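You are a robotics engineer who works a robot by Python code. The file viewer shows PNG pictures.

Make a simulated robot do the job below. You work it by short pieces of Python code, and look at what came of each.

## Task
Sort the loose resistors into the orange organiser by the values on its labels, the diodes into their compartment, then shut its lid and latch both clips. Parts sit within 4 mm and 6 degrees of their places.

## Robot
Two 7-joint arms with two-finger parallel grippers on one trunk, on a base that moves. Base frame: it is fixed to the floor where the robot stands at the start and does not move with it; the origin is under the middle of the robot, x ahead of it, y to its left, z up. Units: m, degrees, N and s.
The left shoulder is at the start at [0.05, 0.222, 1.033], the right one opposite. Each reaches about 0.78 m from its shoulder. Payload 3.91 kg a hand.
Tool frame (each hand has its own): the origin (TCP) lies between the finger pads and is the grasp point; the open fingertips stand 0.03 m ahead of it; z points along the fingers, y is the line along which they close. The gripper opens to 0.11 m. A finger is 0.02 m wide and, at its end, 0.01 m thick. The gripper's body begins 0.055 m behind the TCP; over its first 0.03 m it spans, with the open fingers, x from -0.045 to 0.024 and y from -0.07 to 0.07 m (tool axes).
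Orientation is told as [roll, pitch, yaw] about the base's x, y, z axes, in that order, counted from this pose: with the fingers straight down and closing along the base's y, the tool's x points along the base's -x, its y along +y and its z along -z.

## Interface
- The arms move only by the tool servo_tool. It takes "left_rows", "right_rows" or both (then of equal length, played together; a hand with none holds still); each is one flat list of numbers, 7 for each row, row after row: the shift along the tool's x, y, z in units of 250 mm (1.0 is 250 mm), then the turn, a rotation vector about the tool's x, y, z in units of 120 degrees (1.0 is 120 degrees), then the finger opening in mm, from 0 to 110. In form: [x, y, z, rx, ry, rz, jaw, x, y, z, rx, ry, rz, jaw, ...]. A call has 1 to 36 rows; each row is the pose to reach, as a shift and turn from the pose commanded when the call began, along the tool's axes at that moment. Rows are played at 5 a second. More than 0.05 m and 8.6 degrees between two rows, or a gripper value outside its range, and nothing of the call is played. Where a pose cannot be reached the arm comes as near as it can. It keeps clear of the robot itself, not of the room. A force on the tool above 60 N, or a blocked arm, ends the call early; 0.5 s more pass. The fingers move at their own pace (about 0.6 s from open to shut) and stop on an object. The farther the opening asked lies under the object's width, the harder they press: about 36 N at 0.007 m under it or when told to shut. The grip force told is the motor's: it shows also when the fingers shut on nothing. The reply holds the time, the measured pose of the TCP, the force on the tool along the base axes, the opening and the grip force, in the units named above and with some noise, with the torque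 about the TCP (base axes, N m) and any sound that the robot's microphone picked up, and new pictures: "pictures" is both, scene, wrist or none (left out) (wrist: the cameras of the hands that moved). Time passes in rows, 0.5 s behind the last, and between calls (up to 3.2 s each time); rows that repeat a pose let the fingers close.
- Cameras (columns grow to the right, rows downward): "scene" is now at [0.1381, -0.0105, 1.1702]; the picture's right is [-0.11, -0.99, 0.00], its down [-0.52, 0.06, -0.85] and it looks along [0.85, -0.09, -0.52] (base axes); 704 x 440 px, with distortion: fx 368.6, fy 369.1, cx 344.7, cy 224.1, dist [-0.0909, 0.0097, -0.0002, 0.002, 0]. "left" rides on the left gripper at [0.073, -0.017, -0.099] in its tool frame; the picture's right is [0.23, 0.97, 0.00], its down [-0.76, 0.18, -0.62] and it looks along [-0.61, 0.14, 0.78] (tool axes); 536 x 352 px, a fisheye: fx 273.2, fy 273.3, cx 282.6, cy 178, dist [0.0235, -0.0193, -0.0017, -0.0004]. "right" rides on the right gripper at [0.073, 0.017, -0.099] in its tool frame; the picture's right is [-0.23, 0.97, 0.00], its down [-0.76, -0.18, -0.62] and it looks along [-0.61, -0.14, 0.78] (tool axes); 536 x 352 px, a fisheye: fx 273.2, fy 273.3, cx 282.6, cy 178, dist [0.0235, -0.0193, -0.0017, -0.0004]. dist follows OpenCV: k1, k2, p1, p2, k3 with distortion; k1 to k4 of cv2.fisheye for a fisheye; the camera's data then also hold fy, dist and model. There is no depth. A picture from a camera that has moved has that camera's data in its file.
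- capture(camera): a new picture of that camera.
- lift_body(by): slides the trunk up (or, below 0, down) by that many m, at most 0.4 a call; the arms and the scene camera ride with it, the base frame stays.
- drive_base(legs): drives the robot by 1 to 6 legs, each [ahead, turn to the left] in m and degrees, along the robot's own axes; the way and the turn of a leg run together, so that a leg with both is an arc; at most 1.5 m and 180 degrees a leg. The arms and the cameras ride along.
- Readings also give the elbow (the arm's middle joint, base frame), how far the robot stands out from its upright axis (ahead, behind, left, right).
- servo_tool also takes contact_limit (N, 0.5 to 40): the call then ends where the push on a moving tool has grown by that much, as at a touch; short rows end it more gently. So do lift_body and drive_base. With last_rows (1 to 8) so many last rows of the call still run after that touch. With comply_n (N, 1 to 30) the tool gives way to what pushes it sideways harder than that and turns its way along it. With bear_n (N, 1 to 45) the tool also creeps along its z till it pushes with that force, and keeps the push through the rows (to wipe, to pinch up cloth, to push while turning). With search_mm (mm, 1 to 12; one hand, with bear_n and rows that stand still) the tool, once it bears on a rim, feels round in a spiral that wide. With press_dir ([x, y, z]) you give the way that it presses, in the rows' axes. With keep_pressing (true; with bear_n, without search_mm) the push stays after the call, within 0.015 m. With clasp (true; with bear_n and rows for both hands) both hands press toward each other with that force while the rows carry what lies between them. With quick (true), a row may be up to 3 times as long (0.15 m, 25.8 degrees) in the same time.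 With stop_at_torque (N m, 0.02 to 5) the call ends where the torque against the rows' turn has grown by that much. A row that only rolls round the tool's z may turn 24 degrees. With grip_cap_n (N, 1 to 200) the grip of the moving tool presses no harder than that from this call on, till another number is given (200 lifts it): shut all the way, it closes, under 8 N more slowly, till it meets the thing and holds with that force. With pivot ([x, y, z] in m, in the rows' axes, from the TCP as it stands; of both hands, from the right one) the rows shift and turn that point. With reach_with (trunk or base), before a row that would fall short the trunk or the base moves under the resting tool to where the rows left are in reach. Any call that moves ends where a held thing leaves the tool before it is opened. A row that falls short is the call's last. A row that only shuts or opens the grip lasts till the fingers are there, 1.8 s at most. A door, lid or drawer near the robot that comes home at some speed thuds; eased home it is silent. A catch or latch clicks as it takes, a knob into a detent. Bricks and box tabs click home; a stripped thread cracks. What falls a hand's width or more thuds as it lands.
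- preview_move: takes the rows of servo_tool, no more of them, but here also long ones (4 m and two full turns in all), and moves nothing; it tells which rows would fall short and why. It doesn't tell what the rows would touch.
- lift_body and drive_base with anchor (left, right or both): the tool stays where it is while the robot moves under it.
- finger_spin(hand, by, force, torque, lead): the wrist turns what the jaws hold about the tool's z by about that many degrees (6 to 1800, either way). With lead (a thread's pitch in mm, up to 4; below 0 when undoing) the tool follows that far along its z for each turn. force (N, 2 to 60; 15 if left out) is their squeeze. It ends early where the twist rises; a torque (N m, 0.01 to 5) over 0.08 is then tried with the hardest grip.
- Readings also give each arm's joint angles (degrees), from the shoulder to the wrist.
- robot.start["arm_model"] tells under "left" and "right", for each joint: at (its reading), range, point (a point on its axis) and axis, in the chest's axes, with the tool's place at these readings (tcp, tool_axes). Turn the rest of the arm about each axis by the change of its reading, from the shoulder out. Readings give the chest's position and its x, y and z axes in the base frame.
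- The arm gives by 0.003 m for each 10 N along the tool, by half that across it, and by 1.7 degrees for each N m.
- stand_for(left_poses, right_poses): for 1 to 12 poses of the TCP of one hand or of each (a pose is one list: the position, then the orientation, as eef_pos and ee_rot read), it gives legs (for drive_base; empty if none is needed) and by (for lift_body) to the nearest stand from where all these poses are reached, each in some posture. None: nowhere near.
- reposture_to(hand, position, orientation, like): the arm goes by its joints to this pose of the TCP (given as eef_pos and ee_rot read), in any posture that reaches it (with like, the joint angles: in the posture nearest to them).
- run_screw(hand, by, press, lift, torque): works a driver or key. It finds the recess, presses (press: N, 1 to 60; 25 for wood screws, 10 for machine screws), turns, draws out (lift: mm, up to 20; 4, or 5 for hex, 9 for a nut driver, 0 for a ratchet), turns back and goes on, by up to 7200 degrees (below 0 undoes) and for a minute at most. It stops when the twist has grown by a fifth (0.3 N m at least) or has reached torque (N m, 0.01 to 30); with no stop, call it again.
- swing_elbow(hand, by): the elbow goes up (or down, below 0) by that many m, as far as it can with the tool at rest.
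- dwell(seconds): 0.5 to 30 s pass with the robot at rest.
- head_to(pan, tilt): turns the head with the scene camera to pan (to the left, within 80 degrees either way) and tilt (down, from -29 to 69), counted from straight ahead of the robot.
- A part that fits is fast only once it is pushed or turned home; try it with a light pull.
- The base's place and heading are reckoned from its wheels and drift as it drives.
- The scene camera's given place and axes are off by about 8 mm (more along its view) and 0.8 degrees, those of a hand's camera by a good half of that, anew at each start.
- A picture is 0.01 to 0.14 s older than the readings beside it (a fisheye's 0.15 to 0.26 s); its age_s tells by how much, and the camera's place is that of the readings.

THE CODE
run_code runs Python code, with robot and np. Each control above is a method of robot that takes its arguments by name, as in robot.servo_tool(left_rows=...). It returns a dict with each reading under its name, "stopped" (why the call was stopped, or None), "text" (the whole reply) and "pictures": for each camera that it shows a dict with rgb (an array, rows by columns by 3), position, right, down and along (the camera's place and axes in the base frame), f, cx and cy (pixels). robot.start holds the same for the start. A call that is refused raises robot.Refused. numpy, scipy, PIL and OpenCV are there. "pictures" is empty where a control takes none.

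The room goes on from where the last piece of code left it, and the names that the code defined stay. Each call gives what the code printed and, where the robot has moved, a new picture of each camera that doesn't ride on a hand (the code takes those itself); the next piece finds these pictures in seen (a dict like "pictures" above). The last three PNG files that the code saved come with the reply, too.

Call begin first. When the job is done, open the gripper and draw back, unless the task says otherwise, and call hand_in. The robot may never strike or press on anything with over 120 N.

Request:
begin()

```text
The code runs in /workdir/runs/start0.
time: 0.0
left_eef_pos: [0.3138, 0.1358, 1.0785]
left_ee_rot: [0.0, 0.1, 0.1]
left_force: [0.3, 0.4, 0.6]
left_torque: [0.03, -0.01, 0.01]
left_finger_gap: 0.1102
left_gripper_force: 0.0
left_joint angles: [112.6, 37.6, -67.0, 111.3, -56.9, 115.2, -94.8]
left_elbow: [0.2746, 0.3889, 1.1379]
right_eef_pos: [0.3204, -0.1152, 1.069]
right_ee_rot: [0.2, -0.1, 0.0]
right_force: [0.1, 0.2, 1.5]
right_torque: [-0.01, -0.03, 0.01]
right_finger_gap: 0.1099
right_gripper_force: 0.1
right_joint angles: [109.4, 33.5, -65.6, 110.1, -60.0, 115.2, -92.9]
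right_elbow: [0.2899, -0.3729, 1.1265]
trunk travel left (down, up): [-0.275, 0.207]
robot x, y, heading: [0.002, -0.0022, -0.2]
stands out: [0.37, 0.293, 0.457, 0.439]
chest position: [-0.0001, 0.0002, 1.0332]
chest axes: [[1.0, 0.0, 0.0], [0.0, 1.0, 0.0], [0.0, 0.0, 1.0]]
head pan, tilt: [-6.1, 31.6]
at 0 s; pictures: scene
```

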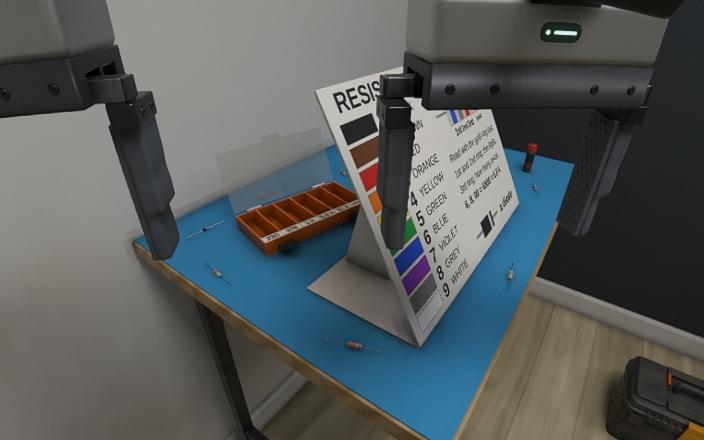

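```python
import cv2, json, os
from PIL import Image
print(robot.start.keys())
print({k:v for k,v in robot.start.items() if k not in ('pictures','text')})
for c in ['scene','left','right']:
    r=robot.capture(camera=c)
    p=r['pictures'][c]
    print({k:v for k,v in p.items() if k!='rgb'})
    im=Image.fromarray(p['rgb']); im=im.resize((im.width*2,im.height*2),Image.LANCZOS); im.save(f'{c}.png')
print(r['text'])
print(os.getcwd(), os.listdir('.'))
```

```text
dict_keys(['stopped', 'text', 'time', 'left_eef_pos', 'left_ee_rot', 'left_force', 'left_torque', 'left_finger_gap', 'left_gripper_force', 'left_joint angles', 'left_elbow', 'right_eef_pos', 'right_ee_rot', 'right_force', 'right_torque', 'right_finger_gap', 'right_gripper_force', 'right_joint angles', 'right_elbow', 'trunk travel left (down, up)', 'robot x, y, heading', 'stands out', 'chest position', 'chest axes', 'head pan, tilt', 'pictures', 'arm_model'])
{'stopped': None, 'time': 0.0, 'left_eef_pos': [0.3138, 0.1358, 1.0785], 'left_ee_rot': [0.0, 0.1, 0.1], 'left_force': [0.3, 0.4, 0.6], 'left_torque': [0.03, -0.01, 0.01], 'left_finger_gap': 0.1102, 'left_gripper_force': 0.0, 'left_joint angles': [112.6, 37.6, -67.0, 111.3, -56.9, 115.2, -94.8], 'left_elbow': [0.2746, 0.3889, 1.1379], 'right_eef_pos': [0.3204, -0.1152, 1.069], 'right_ee_rot': [0.2, -0.1, 0.0], 'right_force': [0.1, 0.2, 1.5], 'right_torque': [-0.01, -0.03, 0.01], 'right_finger_gap': 0.1099, 'right_gripper_force': 0.1, 'right_joint angles': [109.4, 33.5, -65.6, 110.1, -60.0, 115.2, -92.9], 'right_elbow': [0.2899, -0.3729, 1.1265], 'trunk travel left (down, up)': [-0.275, 0.207], 'robot x, y, heading': [0.002, -0.0022, -0.2], 'stands out': [0.37, 0.293, 0.457, 0.439], 'chest position': [-0.0001, 0.0002, 1.0332], 'chest axes': [[1.0, 0.0, 0.0], [0.0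, 1.0, 0.0], [0.0, 0.0, 1.0]], 'head pan, tilt': [-6.1, 31.6], 'arm_model': {'left': {'at': [112.65, 37.63, -67.03, 111.31, -56.92, 115.16, -94.78], 'range': [[-66.0, 170.0], [-23.0, 147.0], [-147.0, 147.0], [2.0, 144.0], [-164.0, 164.0], [-115.0, 115.0], [-172.0, 172.0]], 'point': [[0.05, 0.1578, 0.0], [0.05, 0.2222, 0.0], [0.1153, 0.2767, 0.0272], [0.2749, 0.3893, 0.1023], [0.2983, 0.3124, 0.1515], [0.3136, 0.1359, 0.235], [0.3136, 0.1358, 0.18]], 'axis': [[0.0, -1.0, 0.0], [-0.3851, 0.0, 0.9229], [-0.7309, -0.6105, -0.305], [0.5744, -0.309, -0.758], [-0.0777, 0.9012, -0.4263], [0.9963, 0.0858, -0.0001], [0.0, 0.0013, 1.0]], 'slides': [False, False, False, False, False, False, False], 'tcp': [0.3136, 0.1356, 0.045], 'tool_axes': [[-1.0, -0.0025, 0.0], [-0.0025, 1.0, -0.0013], [0.0, -0.0013, -1.0]]}, 'right': {'at': [109.42, 33.46, -65.63, 110.1, -60.04, 115.16, -92.87], 'range': [[-66.0, 170.0], [-23.0, 147.0], [-147.0, 147.0], [2.0, 144.0], [-164.0, 164.0], [-115.0, 115.0], [-172.0, 172.0]], 'point': [[0.05, -0.1578, 0.0], [0.05, -0.2222, 0.0], [0.1202, -0.2715, 0.0248], [0.2909, -0.3711, 0.0937], [0.3122, -0.293, 0.1421], [0.3211, -0.1161, 0.2257], [0.3211, -0.116, 0.1707]], 'axis': [[0.0, -1.0, 0.0], [0.3326, 0.0, -0.9431], [0.7868, -0.5513, 0.2775], [-0.5175, -0.3442, 0.7834], [0.0456, 0.9031, 0.4269], [-0.9987, 0.0505, -0.0001], [0.0002, 0.0019, -1.0]], 'slides': [False, False, False, False, False, False, False], 'tcp': [0.3211, -0.1158, 0.0357], 'tool_axes': [[-1.0, 0.0004, -0.0002], [0.0004, 1.0, 0.0019], [0.0002, 0.0019, -1.0]]}}}
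{'position': array([ 0.1381, -0.0105,  1.1702]), 'right': array([-0.1066, -0.9943,  0.    ]), 'down': array([-0.5208,  0.0558, -0.8518]), 'along': array([ 0.847 , -0.0908, -0.5238]), 'f': 368.6, 'cx': 344.7, 'cy': 224.1, 'fy': 369.1, 'dist': array([-0.0909,  0.0097, -0.0002,  0.002 ,  0.    ]), 'model': 'radial', 'age_s': 0.029}
{'position': array([0.2412, 0.1193, 1.1767]), 'right': array([-2.302e-01,  9.732e-01, -1.000e-04]), 'down': array([0.7618, 0.1804, 0.6223]), 'along': array([ 0.6056,  0.1431, -0.7828]), 'f': 273.2, 'cx': 282.6, 'cy': 178.0, 'fy': 273.3, 'dist': array([ 0.0235, -0.0193, -0.0017, -0.0004]), 'model': 'fisheye', 'age_s': 0.192}
{'position': array([ 0.2478, -0.0996,  1.1662]), 'right': array([2.276e-01, 9.737e-01, 2.000e-04]), 'down': array([ 0.7622, -0.1783,  0.6222]), 'along': array([ 0.6059, -0.1415, -0.7828]), 'f': 273.2, 'cx': 282.6, 'cy': 178.0, 'fy': 273.3, 'dist': array([ 0.0235, -0.0193, -0.0017, -0.0004]), 'model': 'fisheye', 'age_s': 0.187}
taken
/workdir/runs/start0 ['now.json', '.link', '.new', '.mark', 'scene.png', '.shown', 'printed.txt', 'left.png', 'pics', 'right.png']
at 0 s; pictures: scene.png, left.png, right.png
```

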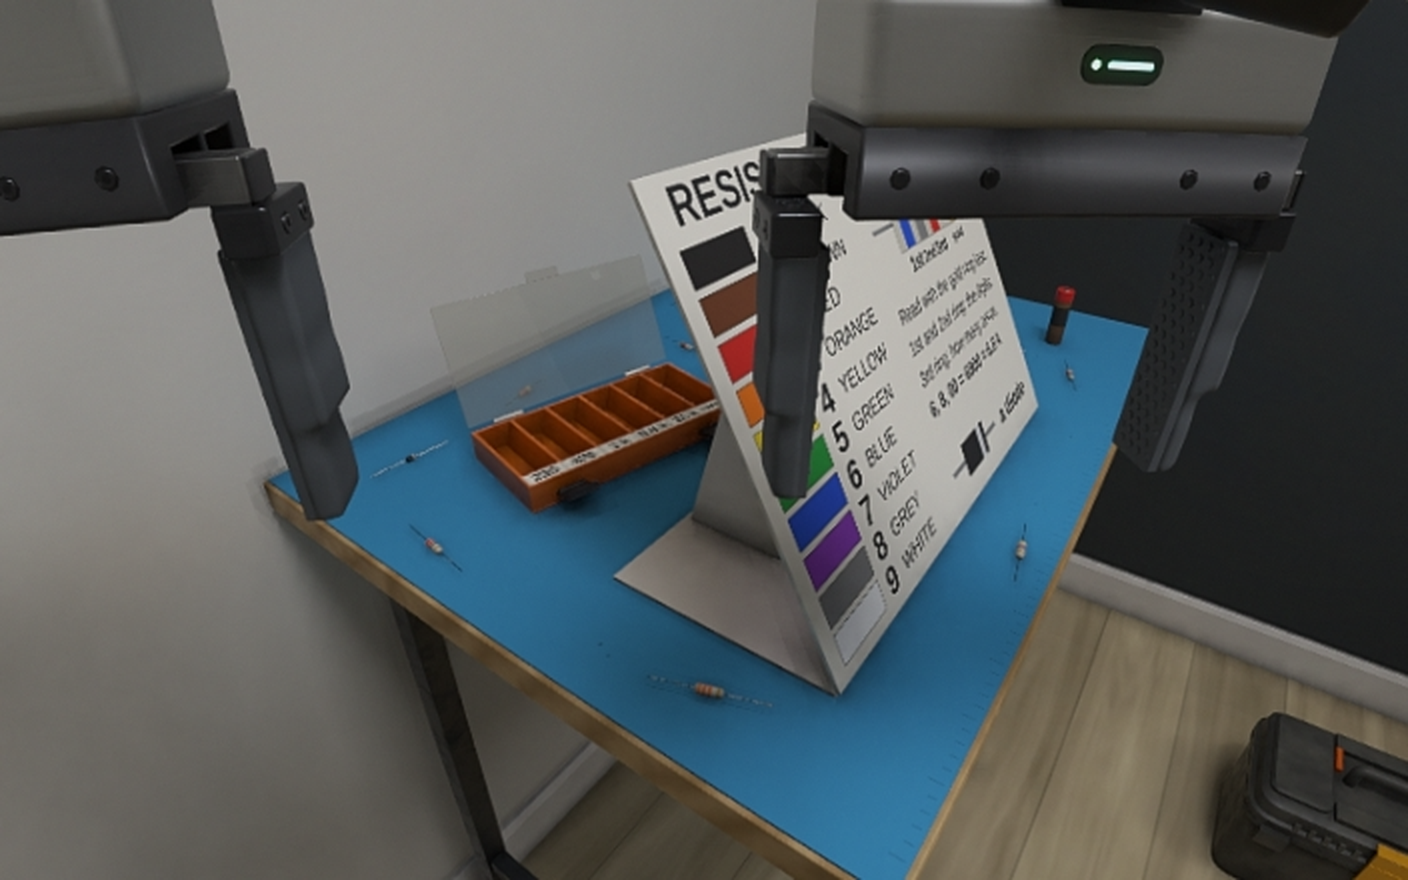

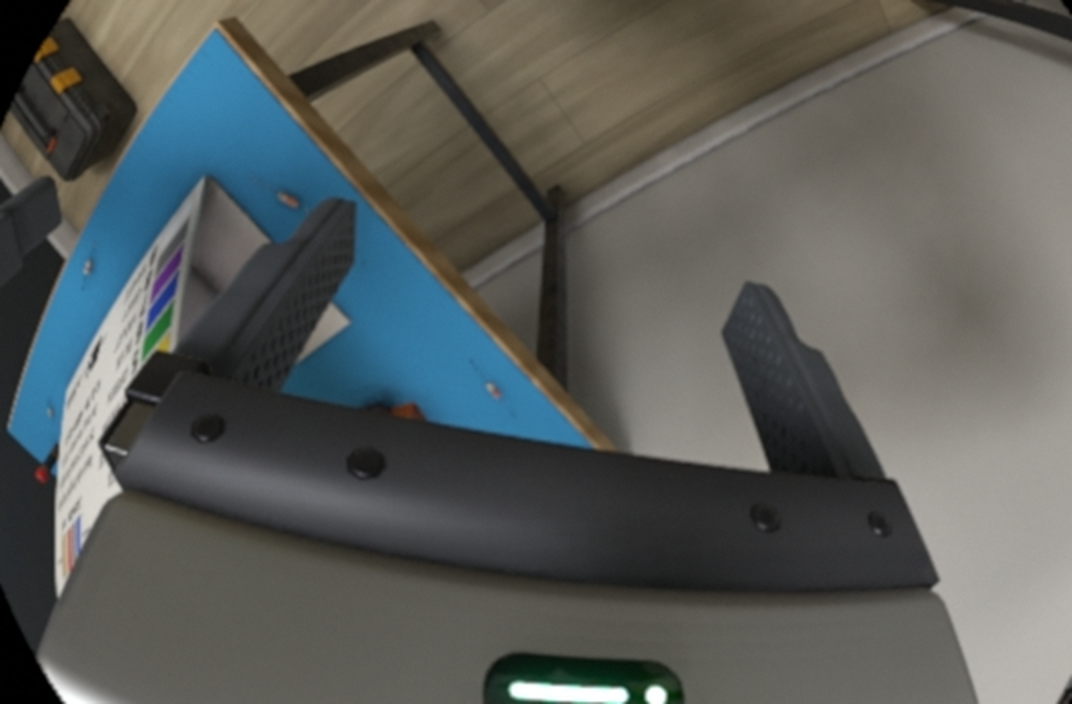

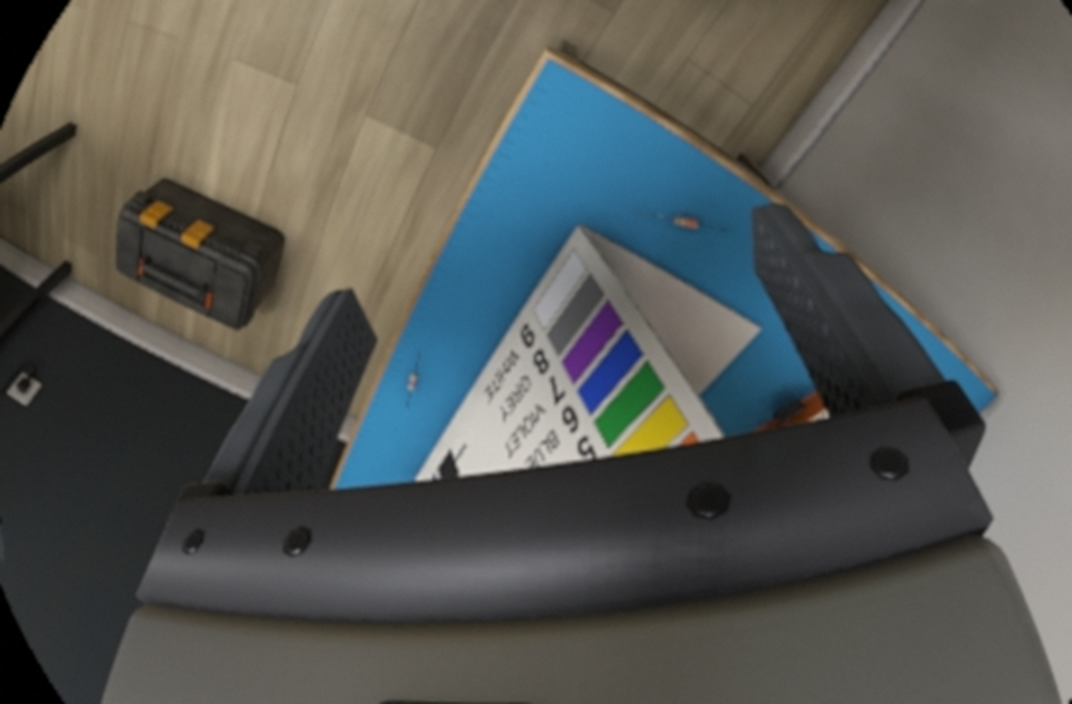

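```python
lib = r'''
import numpy as np, cv2
from PIL import Image, ImageDraw
from scipy.spatial.transform import Rotation as Rot
def K_(p): return np.array([[p['f'],0,p['cx']],[0,p['fy'],p['cy']],[0,0,1.]])
def Rc(p): return np.stack([p['right'],p['down'],p['along']],1)
def ray(p,uv):
    uv=np.array(uv,float).reshape(-1,1,2)
    if p['model']=='fisheye':
        n=cv2.fisheye.undistortPoints(uv,K_(p),np.array(p['dist'],float)).reshape(-1,2)
    else:
        n=cv2.undistortPointsIter(uv,K_(p),np.array(p['dist'],float),None,None,(3,50,1e-9)).reshape(-1,2)
    d=np.c_[n,np.ones(len(n))]@Rc(p).T
    d/=np.linalg.norm(d,axis=1)[:,None]
    return d if len(d)>1 else d[0]
def proj(p,X):
    X=np.array(X,float).reshape(-1,3)
    c=(X-p['position'])@Rc(p)
    if p['model']=='fisheye':
        r=np.hypot(c[:,0],c[:,1])+1e-12; th=np.arctan2(r,c[:,2]); k=p['dist']
        td=th*(1+k[0]*th**2+k[1]*th**4+k[2]*th**6+k[3]*th**8)
        uv=np.c_[p['f']*td*c[:,0]/r+p['cx'],p['fy']*td*c[:,1]/r+p['cy']]
    else:
        k1,k2,p1,p2,k3=p['dist']; x=c[:,0]/c[:,2]; y=c[:,1]/c[:,2]; r2=x*x+y*y
        s=1+k1*r2+k2*r2**2+k3*r2**3
        uv=np.c_[p['f']*(x*s+2*p1*x*y+p2*(r2+2*x*x))+p['cx'],p['fy']*(y*s+p1*(r2+2*y*y)+2*p2*x*y)+p['cy']]
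        uv[(c[:,2]<=0.01)|(r2>2.5)]=-1e4
    return uv if len(uv)>1 else uv[0]
def onz(p,uv,z):
    d=np.atleast_2d(ray(p,uv)); t=(z-p['position'][2])/d[:,2]
    X=p['position']+d*t[:,None]
    return X if len(X)>1 else X[0]
def tri(obs):
    A=np.zeros((3,3));b=np.zeros(3);L=[]
    for p,uv in obs:
        d=ray(p,uv);M=np.eye(3)-np.outer(d,d);A+=M;b+=M@p['position'];L.append((M,p['position']))
    X=np.linalg.solve(A,b)
    return X,[round(float(np.linalg.norm(M@(X-o)))*1000,1) for M,o in L]
def save(p,name,s=2,box=None,rot=False):
    a=p['rgb'] if isinstance(p,dict) else p
    im=Image.fromarray(a)
    if box: im=im.crop(box)
    im=im.resize((int(im.width*s),int(im.height*s)),Image.BICUBIC)
    if rot: im=im.rotate(180)
    im.save(name); return im
R0=np.diag([-1.,1,-1])
def rot2R(e): return Rot.from_euler('xyz',e,degrees=True).as_matrix()@R0
def R2rot(R): return Rot.from_matrix(R@R0.T).as_euler('xyz',degrees=True)
'''
open('lib.py','w').write(lib); exec(lib)
np.set_printoptions(precision=4,suppress=True,linewidth=160)
P0={c:robot.capture(camera=c)['pictures'][c] for c in ['scene','left','right']}
S,L,R=P0['scene'],P0['left'],P0['right']
h=lambda a,b:(a/2,b/2)
print('res near',tri([(S,h(709,690)),(L,h(289,200)),(R,h(686,223))]))
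print('chart corner',tri([(S,h(839,695)),(L,h(206,177)),(R,h(580,227))]))
print('chart foot back',tri([(S,h(614,577)),(L,h(351,322)),(R,h(762,329))]))
print('res right',tri([(S,h(1020,550)),(L,h(88,267)),(R,h(412,381))]))
print('res left',tri([(S,h(434,546)),(L,h(493,389))]))
print('corner near',tri([(L,h(218,27)),(R,h(548,57))]))
print('corner left',tri([(S,h(267,482)),(R,h(994,394))]))
print('corner right',tri([(S,h(1147,328)),(L,h(9,428))]))
print('glue',tri([(S,h(1065,295)),(L,h(42,474))]))
```

```text
res near (array([ 0.4207, -0.0518,  0.8236]), [5.0, 3.4, 3.1])
chart corner (array([ 0.4078, -0.1251,  0.8257]), [4.4, 2.9, 3.1])
chart foot back (array([0.524 , 0.0007, 0.8242]), [5.4, 4.0, 2.7])
res right (array([ 0.5142, -0.292 ,  0.8264]), [7.5, 4.8, 6.0])
res left (array([0.553 , 0.1282, 0.841 ]), [3.9, 3.9])
corner near (array([ 0.2915, -0.1203,  0.8094]), [1.7, 1.7])
corner left (array([0.6958, 0.3041, 0.8091]), [5.6, 5.6])
corner right (array([ 0.804 , -0.5765,  0.8672]), [10.9, 10.9])
glue (array([ 0.8427, -0.4942,  0.8933]), [9.6, 9.6])
at 0 s; pictures: none, as the robot has not moved
```

```python
views={}
ims=[]
for pan,tilt in [(-75,45),(-40,45),(40,45),(75,45)]:
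    r=robot.head_to(pan=pan,tilt=tilt); views[(pan,tilt)]=r['pictures']['scene']; ims.append(r['pictures']['scene']['rgb'])
    print(r['time'], r['head pan, tilt'], r['pictures']['scene']['position'])
Image.fromarray(np.vstack([np.hstack([ims[2],ims[3]]),np.hstack([ims[1],ims[0]])])).save('around.png')
def ortho(p,x0,x1,y0,y1,z,res):
    # picture: up = +x, left = +y
    xs=np.arange(x1,x0,-res); ys=np.arange(y1,y0,-res)
    X,Y=np.meshgrid(xs,ys,indexing='ij')
    uv=proj(p,np.c_[X.ravel(),Y.ravel(),np.full(X.size,z)]).astype(np.float32)
    return cv2.remap(p['rgb'],uv[:,0].reshape(X.shape),uv[:,1].reshape(X.shape),cv2.INTER_CUBIC)
Image.fromarray(ortho(S,0.2,1.4,-0.8,0.4,0.822,0.0012)).save('ortho.png')
for n,uv in dict(left=(267,482),right=(1147,328),e1=(860,880),e2=(917,880),back=(1010,297),back2=(660,293)).items(): print(n,onz(S,h(*uv),0.822))
```

```text
1.8 [-75.0, 45.0] [ 0.063  -0.0857  1.1481]
3.2 [-40.0, 45.0] [ 0.108  -0.057   1.1481]
5.1 [39.9, 45.0] [0.108  0.0569 1.1481]
6.5 [74.9, 45.1] [0.063  0.0856 1.1481]
left [0.6846 0.2993 0.822 ]
right [ 0.9318 -0.6878  0.822 ]
e1 [ 0.3072 -0.1091  0.822 ]
e2 [ 0.3035 -0.1359  0.822 ]
back [ 1.0526 -0.557   0.822 ]
back2 [ 1.1112 -0.0739  0.822 ]
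at 7 s; pictures: scene, around.png, ortho.png
```

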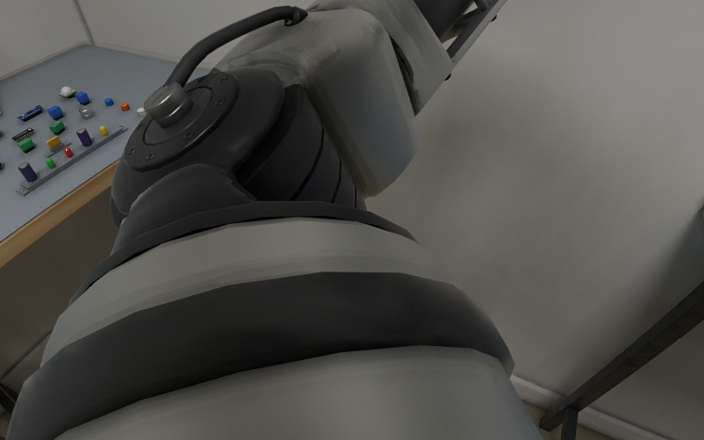

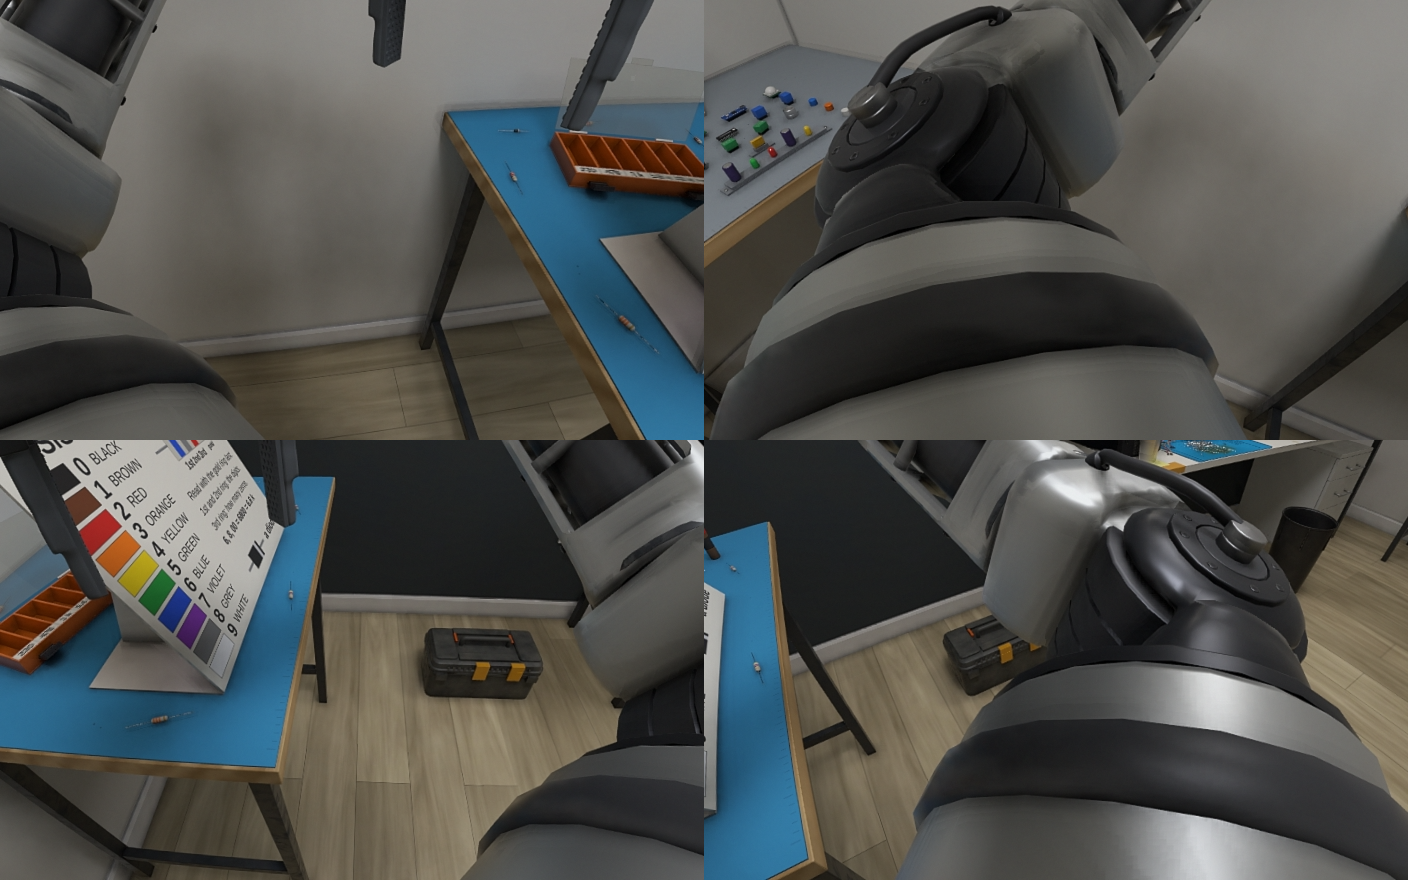

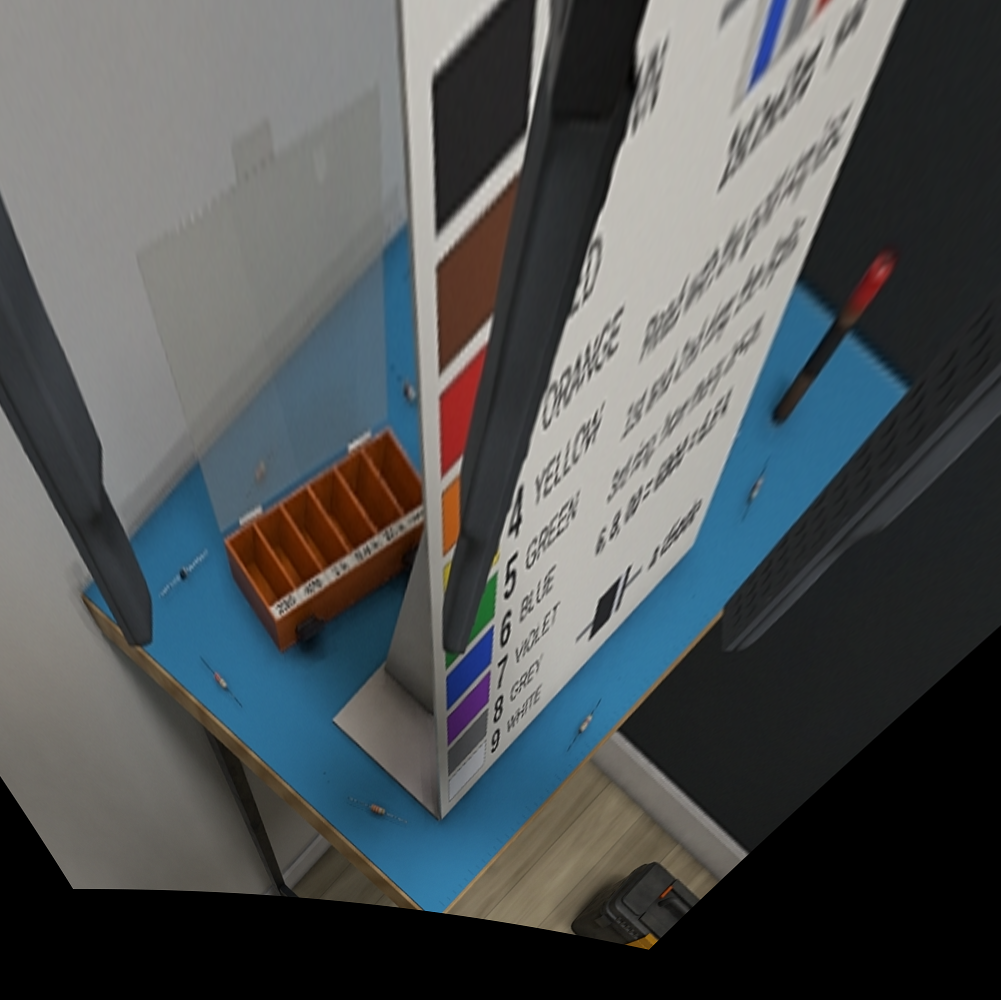

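```python
r=robot.head_to(pan=-8,tilt=45)
r=robot.lift_body(by=0.2)
print(r['text'])
P1={c:robot.capture(camera=c)['pictures'][c] for c in ['scene','left','right']}
save(P1['scene'],'scene.png'); save(P1['left'],'left.png',rot=True); save(P1['right'],'right.png',rot=True)
```

```text
time: 11.5
left_eef_pos: [0.3126, 0.1366, 1.276]
left_ee_rot: [0.0, 0.1, 0.2]
left_force: [0.1, -0.2, 0.1]
left_torque: [-0.02, 0.0, -0.01]
left_finger_gap: 0.1102
left_gripper_force: 0.0
left_joint angles: [112.4, 37.7, -67.1, 111.6, -57.1, 115.0, -94.7]
left_elbow: [0.2738, 0.3915, 1.3332]
right_eef_pos: [0.3202, -0.1158, 1.2679]
right_ee_rot: [0.2, -0.1, -0.1]
right_force: [0.1, 0.8, 0.9]
right_torque: [0.0, -0.02, -0.04]
right_finger_gap: 0.1099
right_gripper_force: 0.1
right_joint angles: [109.1, 33.5, -65.6, 110.3, -60.2, 115.1, -92.8]
right_elbow: [0.2898, -0.3695, 1.325]
trunk travel left (down, up): [-0.475, 0.007]
robot x, y, heading: [0.002, -0.0022, -0.2]
stands out: [0.37, 0.293, 0.457, 0.439]
chest position: [-0.0007, 0.0003, 1.2325]
chest axes: [[1.0, 0.0, -0.0001], [0.0, 1.0, 0.0], [0.0001, 0.0, 1.0]]
head pan, tilt: [-8.1, 45.1]
at 12 s; pictures: scene, scene.png, left.png, right.png
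```

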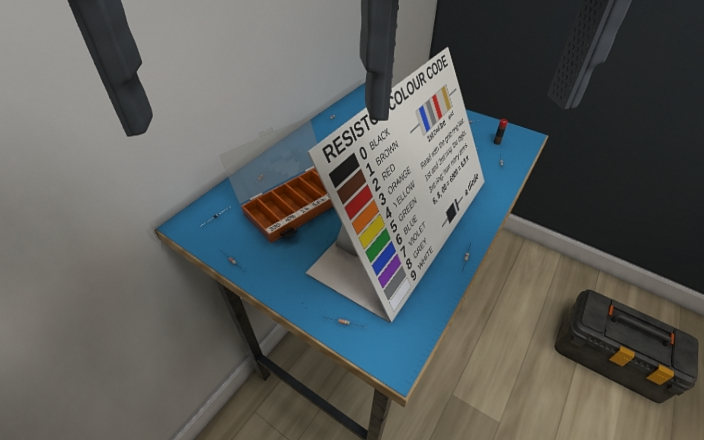

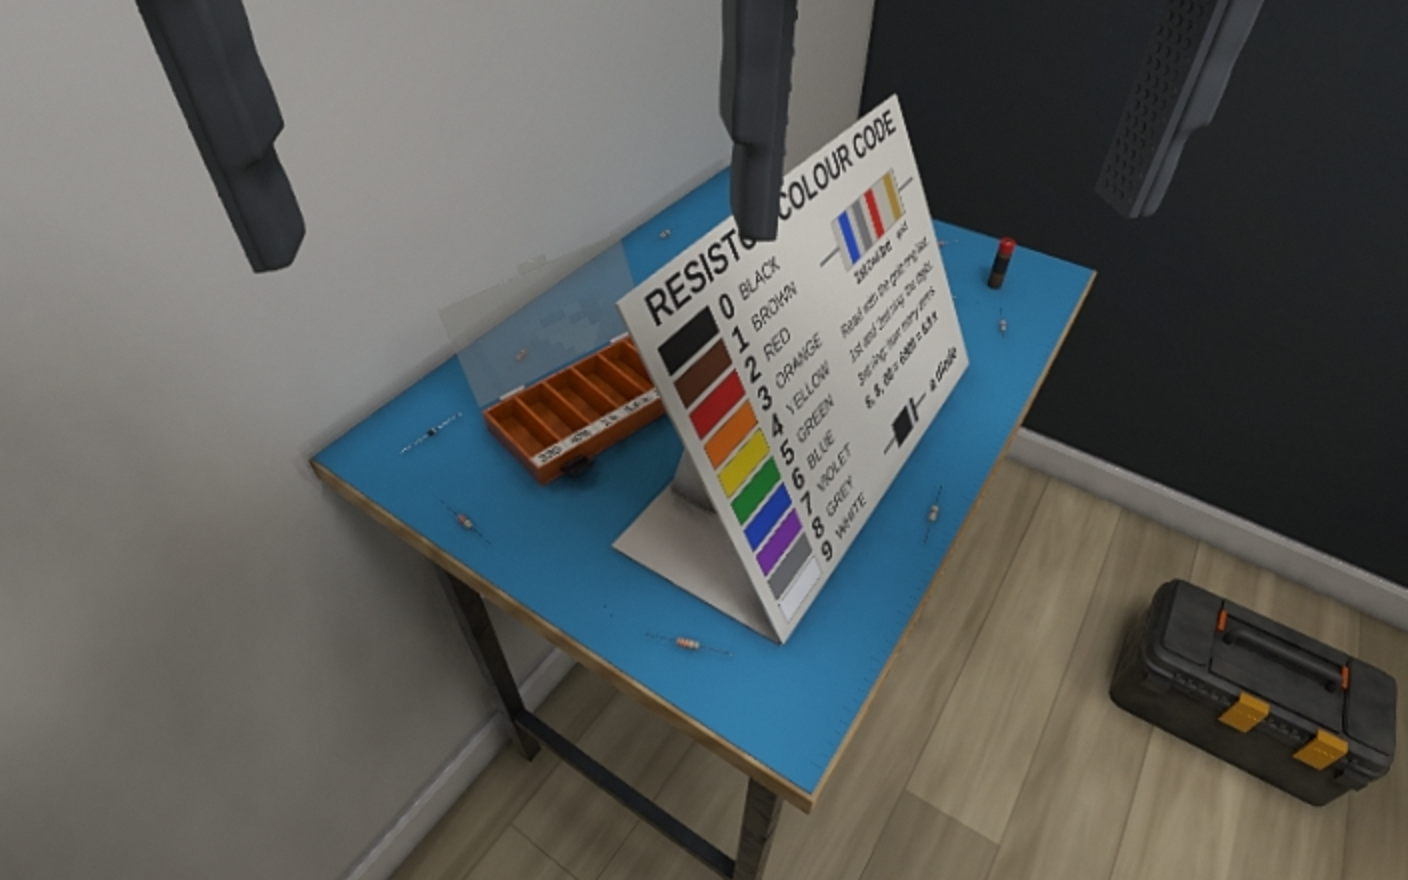

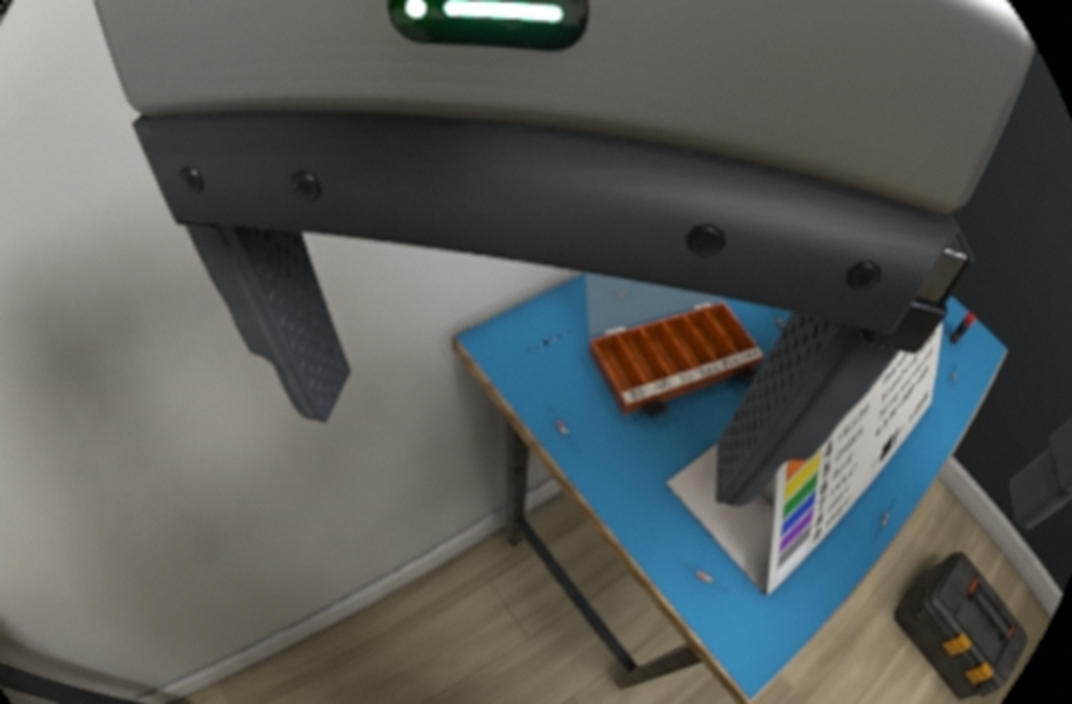

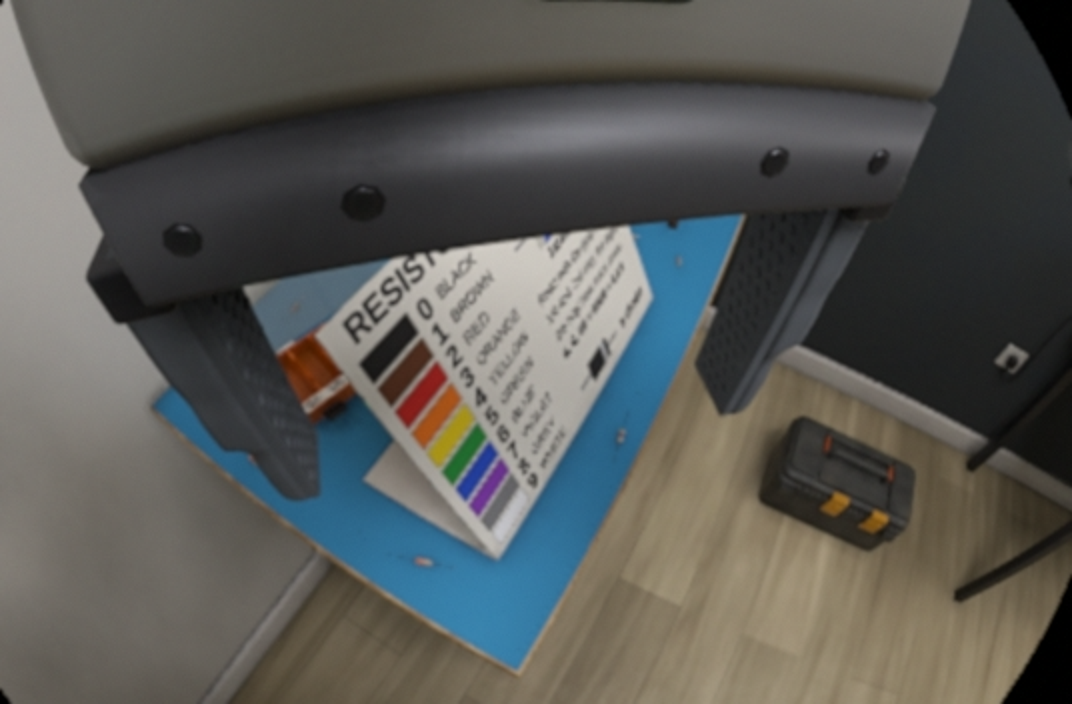

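```python
S1=P1['scene']
pts={'chartTL':((629,181),(617,300)),'chartBL':((839,695),(783,643)),'chartBR':((1039,406),(970,364)),'footBL':((614,577),(612,546)),
'cornerL':((267,482),(311,461)),'cornerR':((1147,328),(1096,271)),'res1':((709,690),(688,644)),'res2':((434,546),(466,522)),'dio':((410,459),(431,432)),
'res4':((525,392),(521,355)),'res6':((1020,550),(934,513)),'res7':((1070,374),(1003,326)),'lidTL':((431,309),(439,311)),'boxBL':((472,433),(483,411)),'boxFLbot':((535,513),(545,485)),'gluetop':((1066,288),(1008,240))}
G={}
for k,(a,b) in pts.items():
    X,e=tri([(S,h(*a)),(S1,h(*b))]); G[k]=X; print(k,X,e)
z=np.mean([G[k][2] for k in ['chartBL','footBL','cornerL']])
print(z)
C0=onz(S1,h(812,797),z); CL=onz(S1,h(311,461),z); CR=onz(S1,h(1096,271),z)
print(C0,CL,CR,np.linalg.norm(CL-C0),np.linalg.norm(CR-C0),np.degrees(np.arctan2(*(CL-C0)[1::-1])),np.degrees(np.arctan2(*(CR-C0)[1::-1])))
a=np.radians(-42.3); U=np.array([np.cos(a),np.sin(a),0]); V=np.array([-np.sin(a),np.cos(a),0])
uvz=lambda X:np.array([(X-C0)@U,(X-C0)@V,X[2]])
for k in G: print(k,uvz(G[k]))
for k,uv in dict(r8=(665,233),r9=(940,243),r10=(955,298)).items(): print(k,uvz(onz(S1,h(*uv),z)))
print('chartTR',uvz(onz(S1,h(895,95),G['chartTL'][2])))
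for k,uv in dict(tb1=(1110,690),tb2=(1320,806),wall1=(1008,462),wall2=(1406,630),wallb=(500,752),wallb2=(380,872),legBL=(530,757)).items(): print(k,uvz(onz(S1,h(*uv),0)))
V3=views[(75,45)]
for k,uv in dict(t1=(0,252),t2=(115,168),t3=(90,46),t4=(200,68)).items(): print(k,uvz(onz(V3,uv,0.82)))
R1=P1['right']
for k,uv in dict(l1=(960,598),l2=(972,466)).items(): print(k,uvz(onz(R1,(536-uv[0]/2,352-uv[1]/2),0.)))
print('robot',uvz(np.zeros(3)))
```

```text
chartTL [ 0.5109 -0.0214  1.0949] [0.7, 0.7]
chartBL [ 0.4236 -0.1318  0.8128] [0.2, 0.2]
chartBR [ 0.7226 -0.4163  0.8348] [0.5, 0.5]
footBL [0.5363 0.0001 0.8206] [0.4, 0.4]
cornerL [0.6804 0.2968 0.8247] [0.1, 0.1]
cornerR [ 0.8913 -0.6634  0.8379] [7.7, 7.7]
res1 [ 0.4289 -0.0536  0.8214] [0.3, 0.3]
res2 [0.5768 0.1319 0.8267] [1.0, 1.0]
dio [0.7069 0.178  0.8237] [0.7, 0.7]
res4 [0.8196 0.0854 0.8271] [0.1, 0.1]
res6 [ 0.5306 -0.3007  0.822 ] [0.2, 0.2]
res7 [ 0.7848 -0.4858  0.8363] [0.6, 0.6]
lidTL [0.7348 0.1424 0.9517] [0.4, 0.4]
boxBL [0.7033 0.1186 0.8487] [0.6, 0.6]
boxFLbot [0.6178 0.0602 0.8214] [1.3, 1.3]
gluetop [ 0.8748 -0.5163  0.8992] [0.9, 0.9]
0.8193698281491965
[ 0.2973 -0.1229  0.8194] [0.6861 0.2998 0.8194] [ 0.9145 -0.6936  0.8194] 0.5743512720473173 0.8405782158265601 47.39083180877052 -42.76172523663212
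chartTL [0.0897 0.2189 1.0949]
chartBL [0.0993 0.0784 0.8128]
chartBR [0.512  0.0693 0.8348]
footBL [0.094  0.2518 0.8206]
cornerL [0.0009 0.5683 0.8247]
cornerR [0.8031 0.     0.8379]
res1 [0.0507 0.1398 0.8214]
res2 [0.0352 0.3766 0.8267]
dio [0.1004 0.4982 0.8237]
res4 [0.2461 0.5056 0.8271]
res6 [0.2922 0.0255 0.822 ]
res7 [0.6048 0.0597 0.8363]
lidTL [0.145  0.4907 0.9517]
boxBL [0.1377 0.4518 0.8487]
boxFLbot [0.1138 0.3511 0.8214]
gluetop [0.6919 0.0976 0.8992]
r8 [0.5789 0.5402 0.8194]
r9 [0.7813 0.2009 0.8194]
r10 [0.6562 0.1346 0.8194]
chartTR [0.5256 0.2181 1.0949]
tb1 [ 0.82   -0.3567  0.    ]
tb2 [ 0.794  -0.7652  0.    ]
wall1 [1.3311 0.018  0.    ]
wall2 [ 1.3369 -0.9222  0.    ]
wallb [0.0534 0.5671 0.    ]
wallb2 [-0.2228  0.5884  0.    ]
legBL [0.0789 0.5147 0.    ]
t1 [-0.8324  0.0412  0.82  ]
t2 [-0.8386  0.2333  0.82  ]
t3 [-1.4247  0.5872  0.82  ]
t4 [-0.993   0.5863  0.82  ]
l1 [ 0.7201 -1.1594  0.    ]
l2 [ 1.2304 -1.1713  0.    ]
robot [-0.3026 -0.1092  0.    ]
at 12 s; pictures: none, as the robot has not moved
```

```python
lib2 = r'''
from scipy.optimize import least_squares
AM=robot.start['arm_model']
ST={}
def upd(r):
    for k,v in r.items():
        if k not in('pictures','text'): ST[k]=v
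    return r
def pose(hd):
    return np.array(ST[hd+'_eef_pos'],float),rot2R(ST[hd+'_ee_rot'])
def chest():
    return np.array(ST['chest position'],float),np.array(ST['chest axes'],float).T
def fk(hd,q,ch=None):
    m=AM[hd]; Rm=np.eye(3); t=np.zeros(3); pts=[]
    for i in range(7):
        p=np.array(m['point'][i]); a=np.array(m['axis'][i]); a=a/np.linalg.norm(a)
        pts.append(Rm@p+t)
        Ri=Rot.from_rotvec(a*np.radians(q[i]-m['at'][i])).as_matrix()
        t=t+Rm@(p-Ri@p); Rm=Rm@Ri
    tcp=Rm@np.array(m['tcp'])+t; Rt=Rm@np.array(m['tool_axes']).T
    pts=np.array(pts)
    cp,cR=ch if ch is not None else chest()
    return cR@tcp+cp,cR@Rt,pts@cR.T+cp
def ik(hd,p,Rt,q0,ch=None,elbow=None,w=0.02):
    lo,hi=np.array(AM[hd]['range']).T
    def f(q):
        a,b,pts=fk(hd,q,ch)
        e=[(a-p)*100,Rot.from_matrix(Rt.T@b).as_rotvec()*20,(q-q0)*1e-4]
        if elbow is not None: e.append((pts[3]-elbow)*100*w)
        return np.concatenate(e)
    s=least_squares(f,np.clip(q0,lo+2.1,hi-2.1),bounds=(lo+2,hi-2))
    a,b,pts=fk(hd,s.x,ch)
    return s.x,np.linalg.norm(a-p),np.degrees(np.linalg.norm(Rot.from_matrix(Rt.T@b).as_rotvec())),pts
JAW={'left':110.,'right':110.}
def mkrows(hd,way,step=0.04,astep=7.,jaw=None,hold=0,start=None):
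    p0,R0_=start if start is not None else pose(hd); rows=[]; pa,Ra=p0,R0_
    j=JAW[hd] if jaw is None else jaw
    for w in way:
        pb=np.array(w[0],float); Rb=Ra if (len(w)<2 or w[1] is None) else w[1]
        rv=Rot.from_matrix(Ra.T@Rb).as_rotvec()
        n=max(1,int(np.ceil(np.linalg.norm(pb-pa)/step)),int(np.ceil(np.degrees(np.linalg.norm(rv))/astep)))
        for i in range(1,n+1):
            s=i/n; p=pa+(pb-pa)*s; Rr=Ra@Rot.from_rotvec(rv*s).as_matrix()
            rows.append(list(R0_.T@(p-p0)/0.25)+list(np.degrees(Rot.from_matrix(R0_.T@Rr).as_rotvec())/120)+[j])
        pa,Ra=pb,Rb
    rows+= [rows[-1]]*hold
    return rows
def flat(rows): return [float(x) for r in rows for x in r]
def brief(hd,r=None):
    print(f"t={ST['time']} {hd} p={ST[hd+'_eef_pos']} rot={ST[hd+'_ee_rot']} F={ST[hd+'_force']} gap={ST[hd+'_finger_gap']} gf={ST[hd+'_gripper_force']} q={ST[hd+'_joint angles']} el={ST[hd+'_elbow']} chz={ST['chest position'][2]}", ('STOP: '+str(r['stopped'])) if r and r['stopped'] else '')
    if r:
        for l in r['text'].split('\n'):
            if not any(l.startswith(k) for k in ('time','left_','right_','trunk travel','robot x','stands out','chest','head pan')): print('   >',l)
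def move(hd,way,step=0.04,astep=7.,jaw=None,hold=0,quiet=False,**kw):
    if jaw is not None: JAW[hd]=float(jaw)
    rows=mkrows(hd,way,step,astep,None,hold)
    assert len(rows)<=36,len(rows)
    r=upd(robot.servo_tool(**{hd+'_rows':flat(rows)},**kw))
    if not quiet or r['stopped']: brief(hd,r)
    return r
def prev(hd,way,step=0.04,astep=7.):
    r=robot.preview_move(**{hd+'_rows':flat(mkrows(hd,way,step,astep))}); print(r['text']); return r
def cap(c): return robot.capture(camera=c)['pictures'][c]
def RR(yaw,pitch=0,roll=0): return rot2R([roll,pitch,yaw])
'''
open('lib2.py','w').write(lib2); exec(lib2)
upd(robot.dwell(seconds=0.5))
for hd in ['left','right']:
    print(fk(hd,ST[hd+'_joint angles'])[0],pose(hd)[0])
    print(fk(hd,np.zeros(7),(np.zeros(3),np.eye(3))))
TW=lambda u,v,z:C0*[1,1,0]+u*U+v*V+np.array([0,0,z])
print(TW(0.1,0.35,1.2))
prev('left',[(TW(0.08,0.36,1.2),RR(-30))])
```

```text
[0.313  0.136  1.2768] [0.3148 0.136  1.2774]
(array([ 0.0499,  0.2222, -0.7756]), array([[-1.,  0., -0.],
       [ 0.,  1.,  0.],
       [ 0.,  0., -1.]]), array([[ 0.05  ,  0.1578,  0.    ],
       [ 0.05  ,  0.2222,  0.    ],
       [ 0.05  ,  0.2222, -0.0893],
       [ 0.07  ,  0.2222, -0.2976],
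       [ 0.05  ,  0.2223, -0.3897],
       [ 0.05  ,  0.2222, -0.5856],
       [ 0.0499,  0.2222, -0.6406]]))
[ 0.3206 -0.1157  1.2675] [ 0.3212 -0.1162  1.269 ]
(array([ 0.0501, -0.2223, -0.7757]), array([[-1.    , -0.0001,  0.0001],
       [-0.0001,  1.    ,  0.0001],
       [-0.0001,  0.0001, -1.    ]]), array([[ 0.05  , -0.1578,  0.    ],
       [ 0.05  , -0.2222,  0.    ],
       [ 0.05  , -0.2223, -0.0893],
       [ 0.0701, -0.2222, -0.2976],
       [ 0.0501, -0.2222, -0.3898],
       [ 0.0501, -0.2222, -0.5857],
       [ 0.0501, -0.2222, -0.6407]]))
[0.6068 0.0687 1.2   ]
left hand would fall short: row 8 (row 8: joint 7 at its end (1 is at the shoulder); short by 0.024 m and 3.0 degrees; another posture of the arm reaches the last pose; with reach_with the robot looks for a place from which the rows are in reach)
at 12 s; pictures: scene
```

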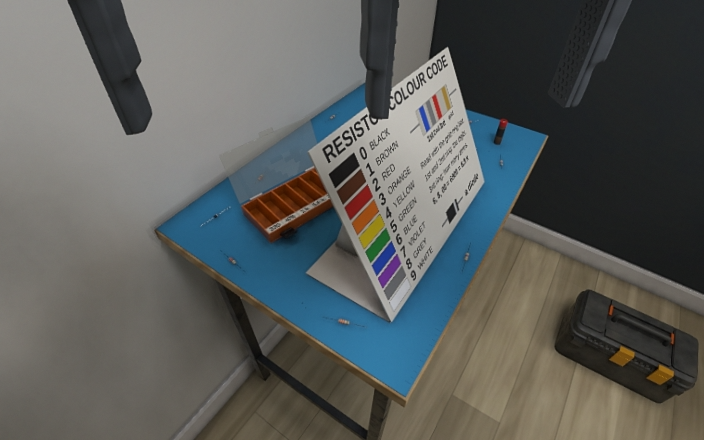

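```python
q0=np.array(ST['left_joint angles'])
for yaw in [-60,-30,0,30,60]:
  for pit in [0,-20]:
    q,ep,er,pts=ik('left',TW(0.08,0.36,1.2),RR(yaw,pit),q0)
    print(yaw,pit,q.round(0),round(ep,4),round(er,1),pts[3])
print(RR(0,-20))
prev('left',[(TW(0.05,0.36,1.2),RR(-10,-15))])
prev('left',[(TW(0.05,0.36,1.2),RR(-40,-15))])
```

```text
-60 0 [ 104.   17.  -85.   69.  -90.   96. -170.] 0.0501 21.6 [0.3303 0.2909 1.305 ]
-60 -20 [ 103.   26.  -85.   79.  -90.   79. -170.] 0.0354 18.3 [0.3174 0.3361 1.2969]
-30 0 [ 103.    7.  -82.   43.  -90.  103. -170.] 0.0157 5.2 [0.3383 0.2399 1.3037]
-30 -20 [ 103.   19.  -84.   61.  -89.   86. -167.] 0.0 0.0 [0.3291 0.3    1.3004]
0 0 [ 106.   -9.  -92.    9.  -83.  105. -162.] 0.0 0.0 [0.3289 0.1568 1.3127]
0 -20 [ 106.   16.  -89.   62.  -93.   88. -134.] 0.0 0.0 [0.3296 0.2832 1.3141]
30 0 [ 106.   -9.  -92.    9.  -83.  105. -132.] 0.0 0.0 [0.329  0.1573 1.3127]
30 -20 [ 108.    9.  -94.   54.  -94.   95. -106.] 0.0 0.0 [0.3321 0.247  1.3238]
60 0 [ 106.   -9.  -92.    9.  -83.  105. -102.] 0.0 0.0 [0.329  0.1576 1.3128]
60 -20 [108.  -2. -98.  36. -93. 102. -86.] 0.0 0.0 [0.3318 0.1922 1.3231]
[[-0.9397  0.      0.342 ]
 [ 0.      1.      0.    ]
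 [-0.342   0.     -0.9397]]
every row is in reach
left hand would fall short: row 7 (row 7: joint 7 at its end (1 is at the shoulder); short by 0.013 m and 2.0 degrees; another posture of the arm reaches the last pose; with reach_with the robot looks for a place from which the rows are in reach)
at 12 s; pictures: scene
```

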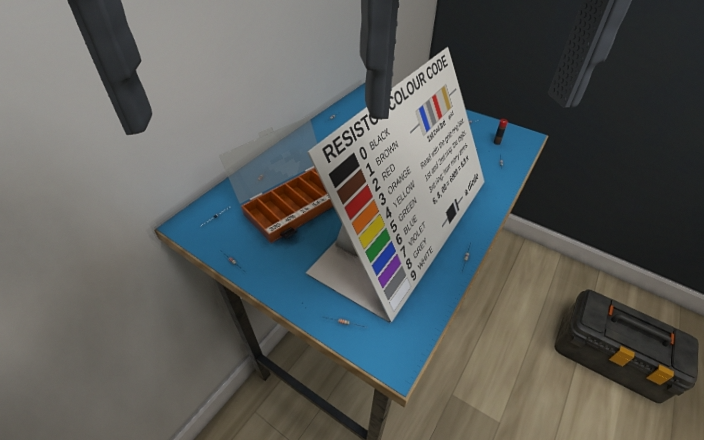

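```python
r=move('left',[(TW(0.05,0.38,1.2),RR(-15,-15))],hold=1)
A1=cap('left'); save(A1,'left.png',2.5,rot=True)
```

```text
t=14.3 left p=[0.5907, 0.1264, 1.2001] rot=[-0.1, -14.9, -15.0] F=[0.7, -0.3, -0.7] gap=0.1102 gf=0.1 q=[106.6, 21.2, -89.4, 61.9, -85.9, 89.6, -153.7] el=[0.3242, 0.3119, 1.3135] chz=1.232 
   > left joints allow a turn about the tool's z of: [10.0, -330.0]
at 14 s; pictures: scene, left.png
```

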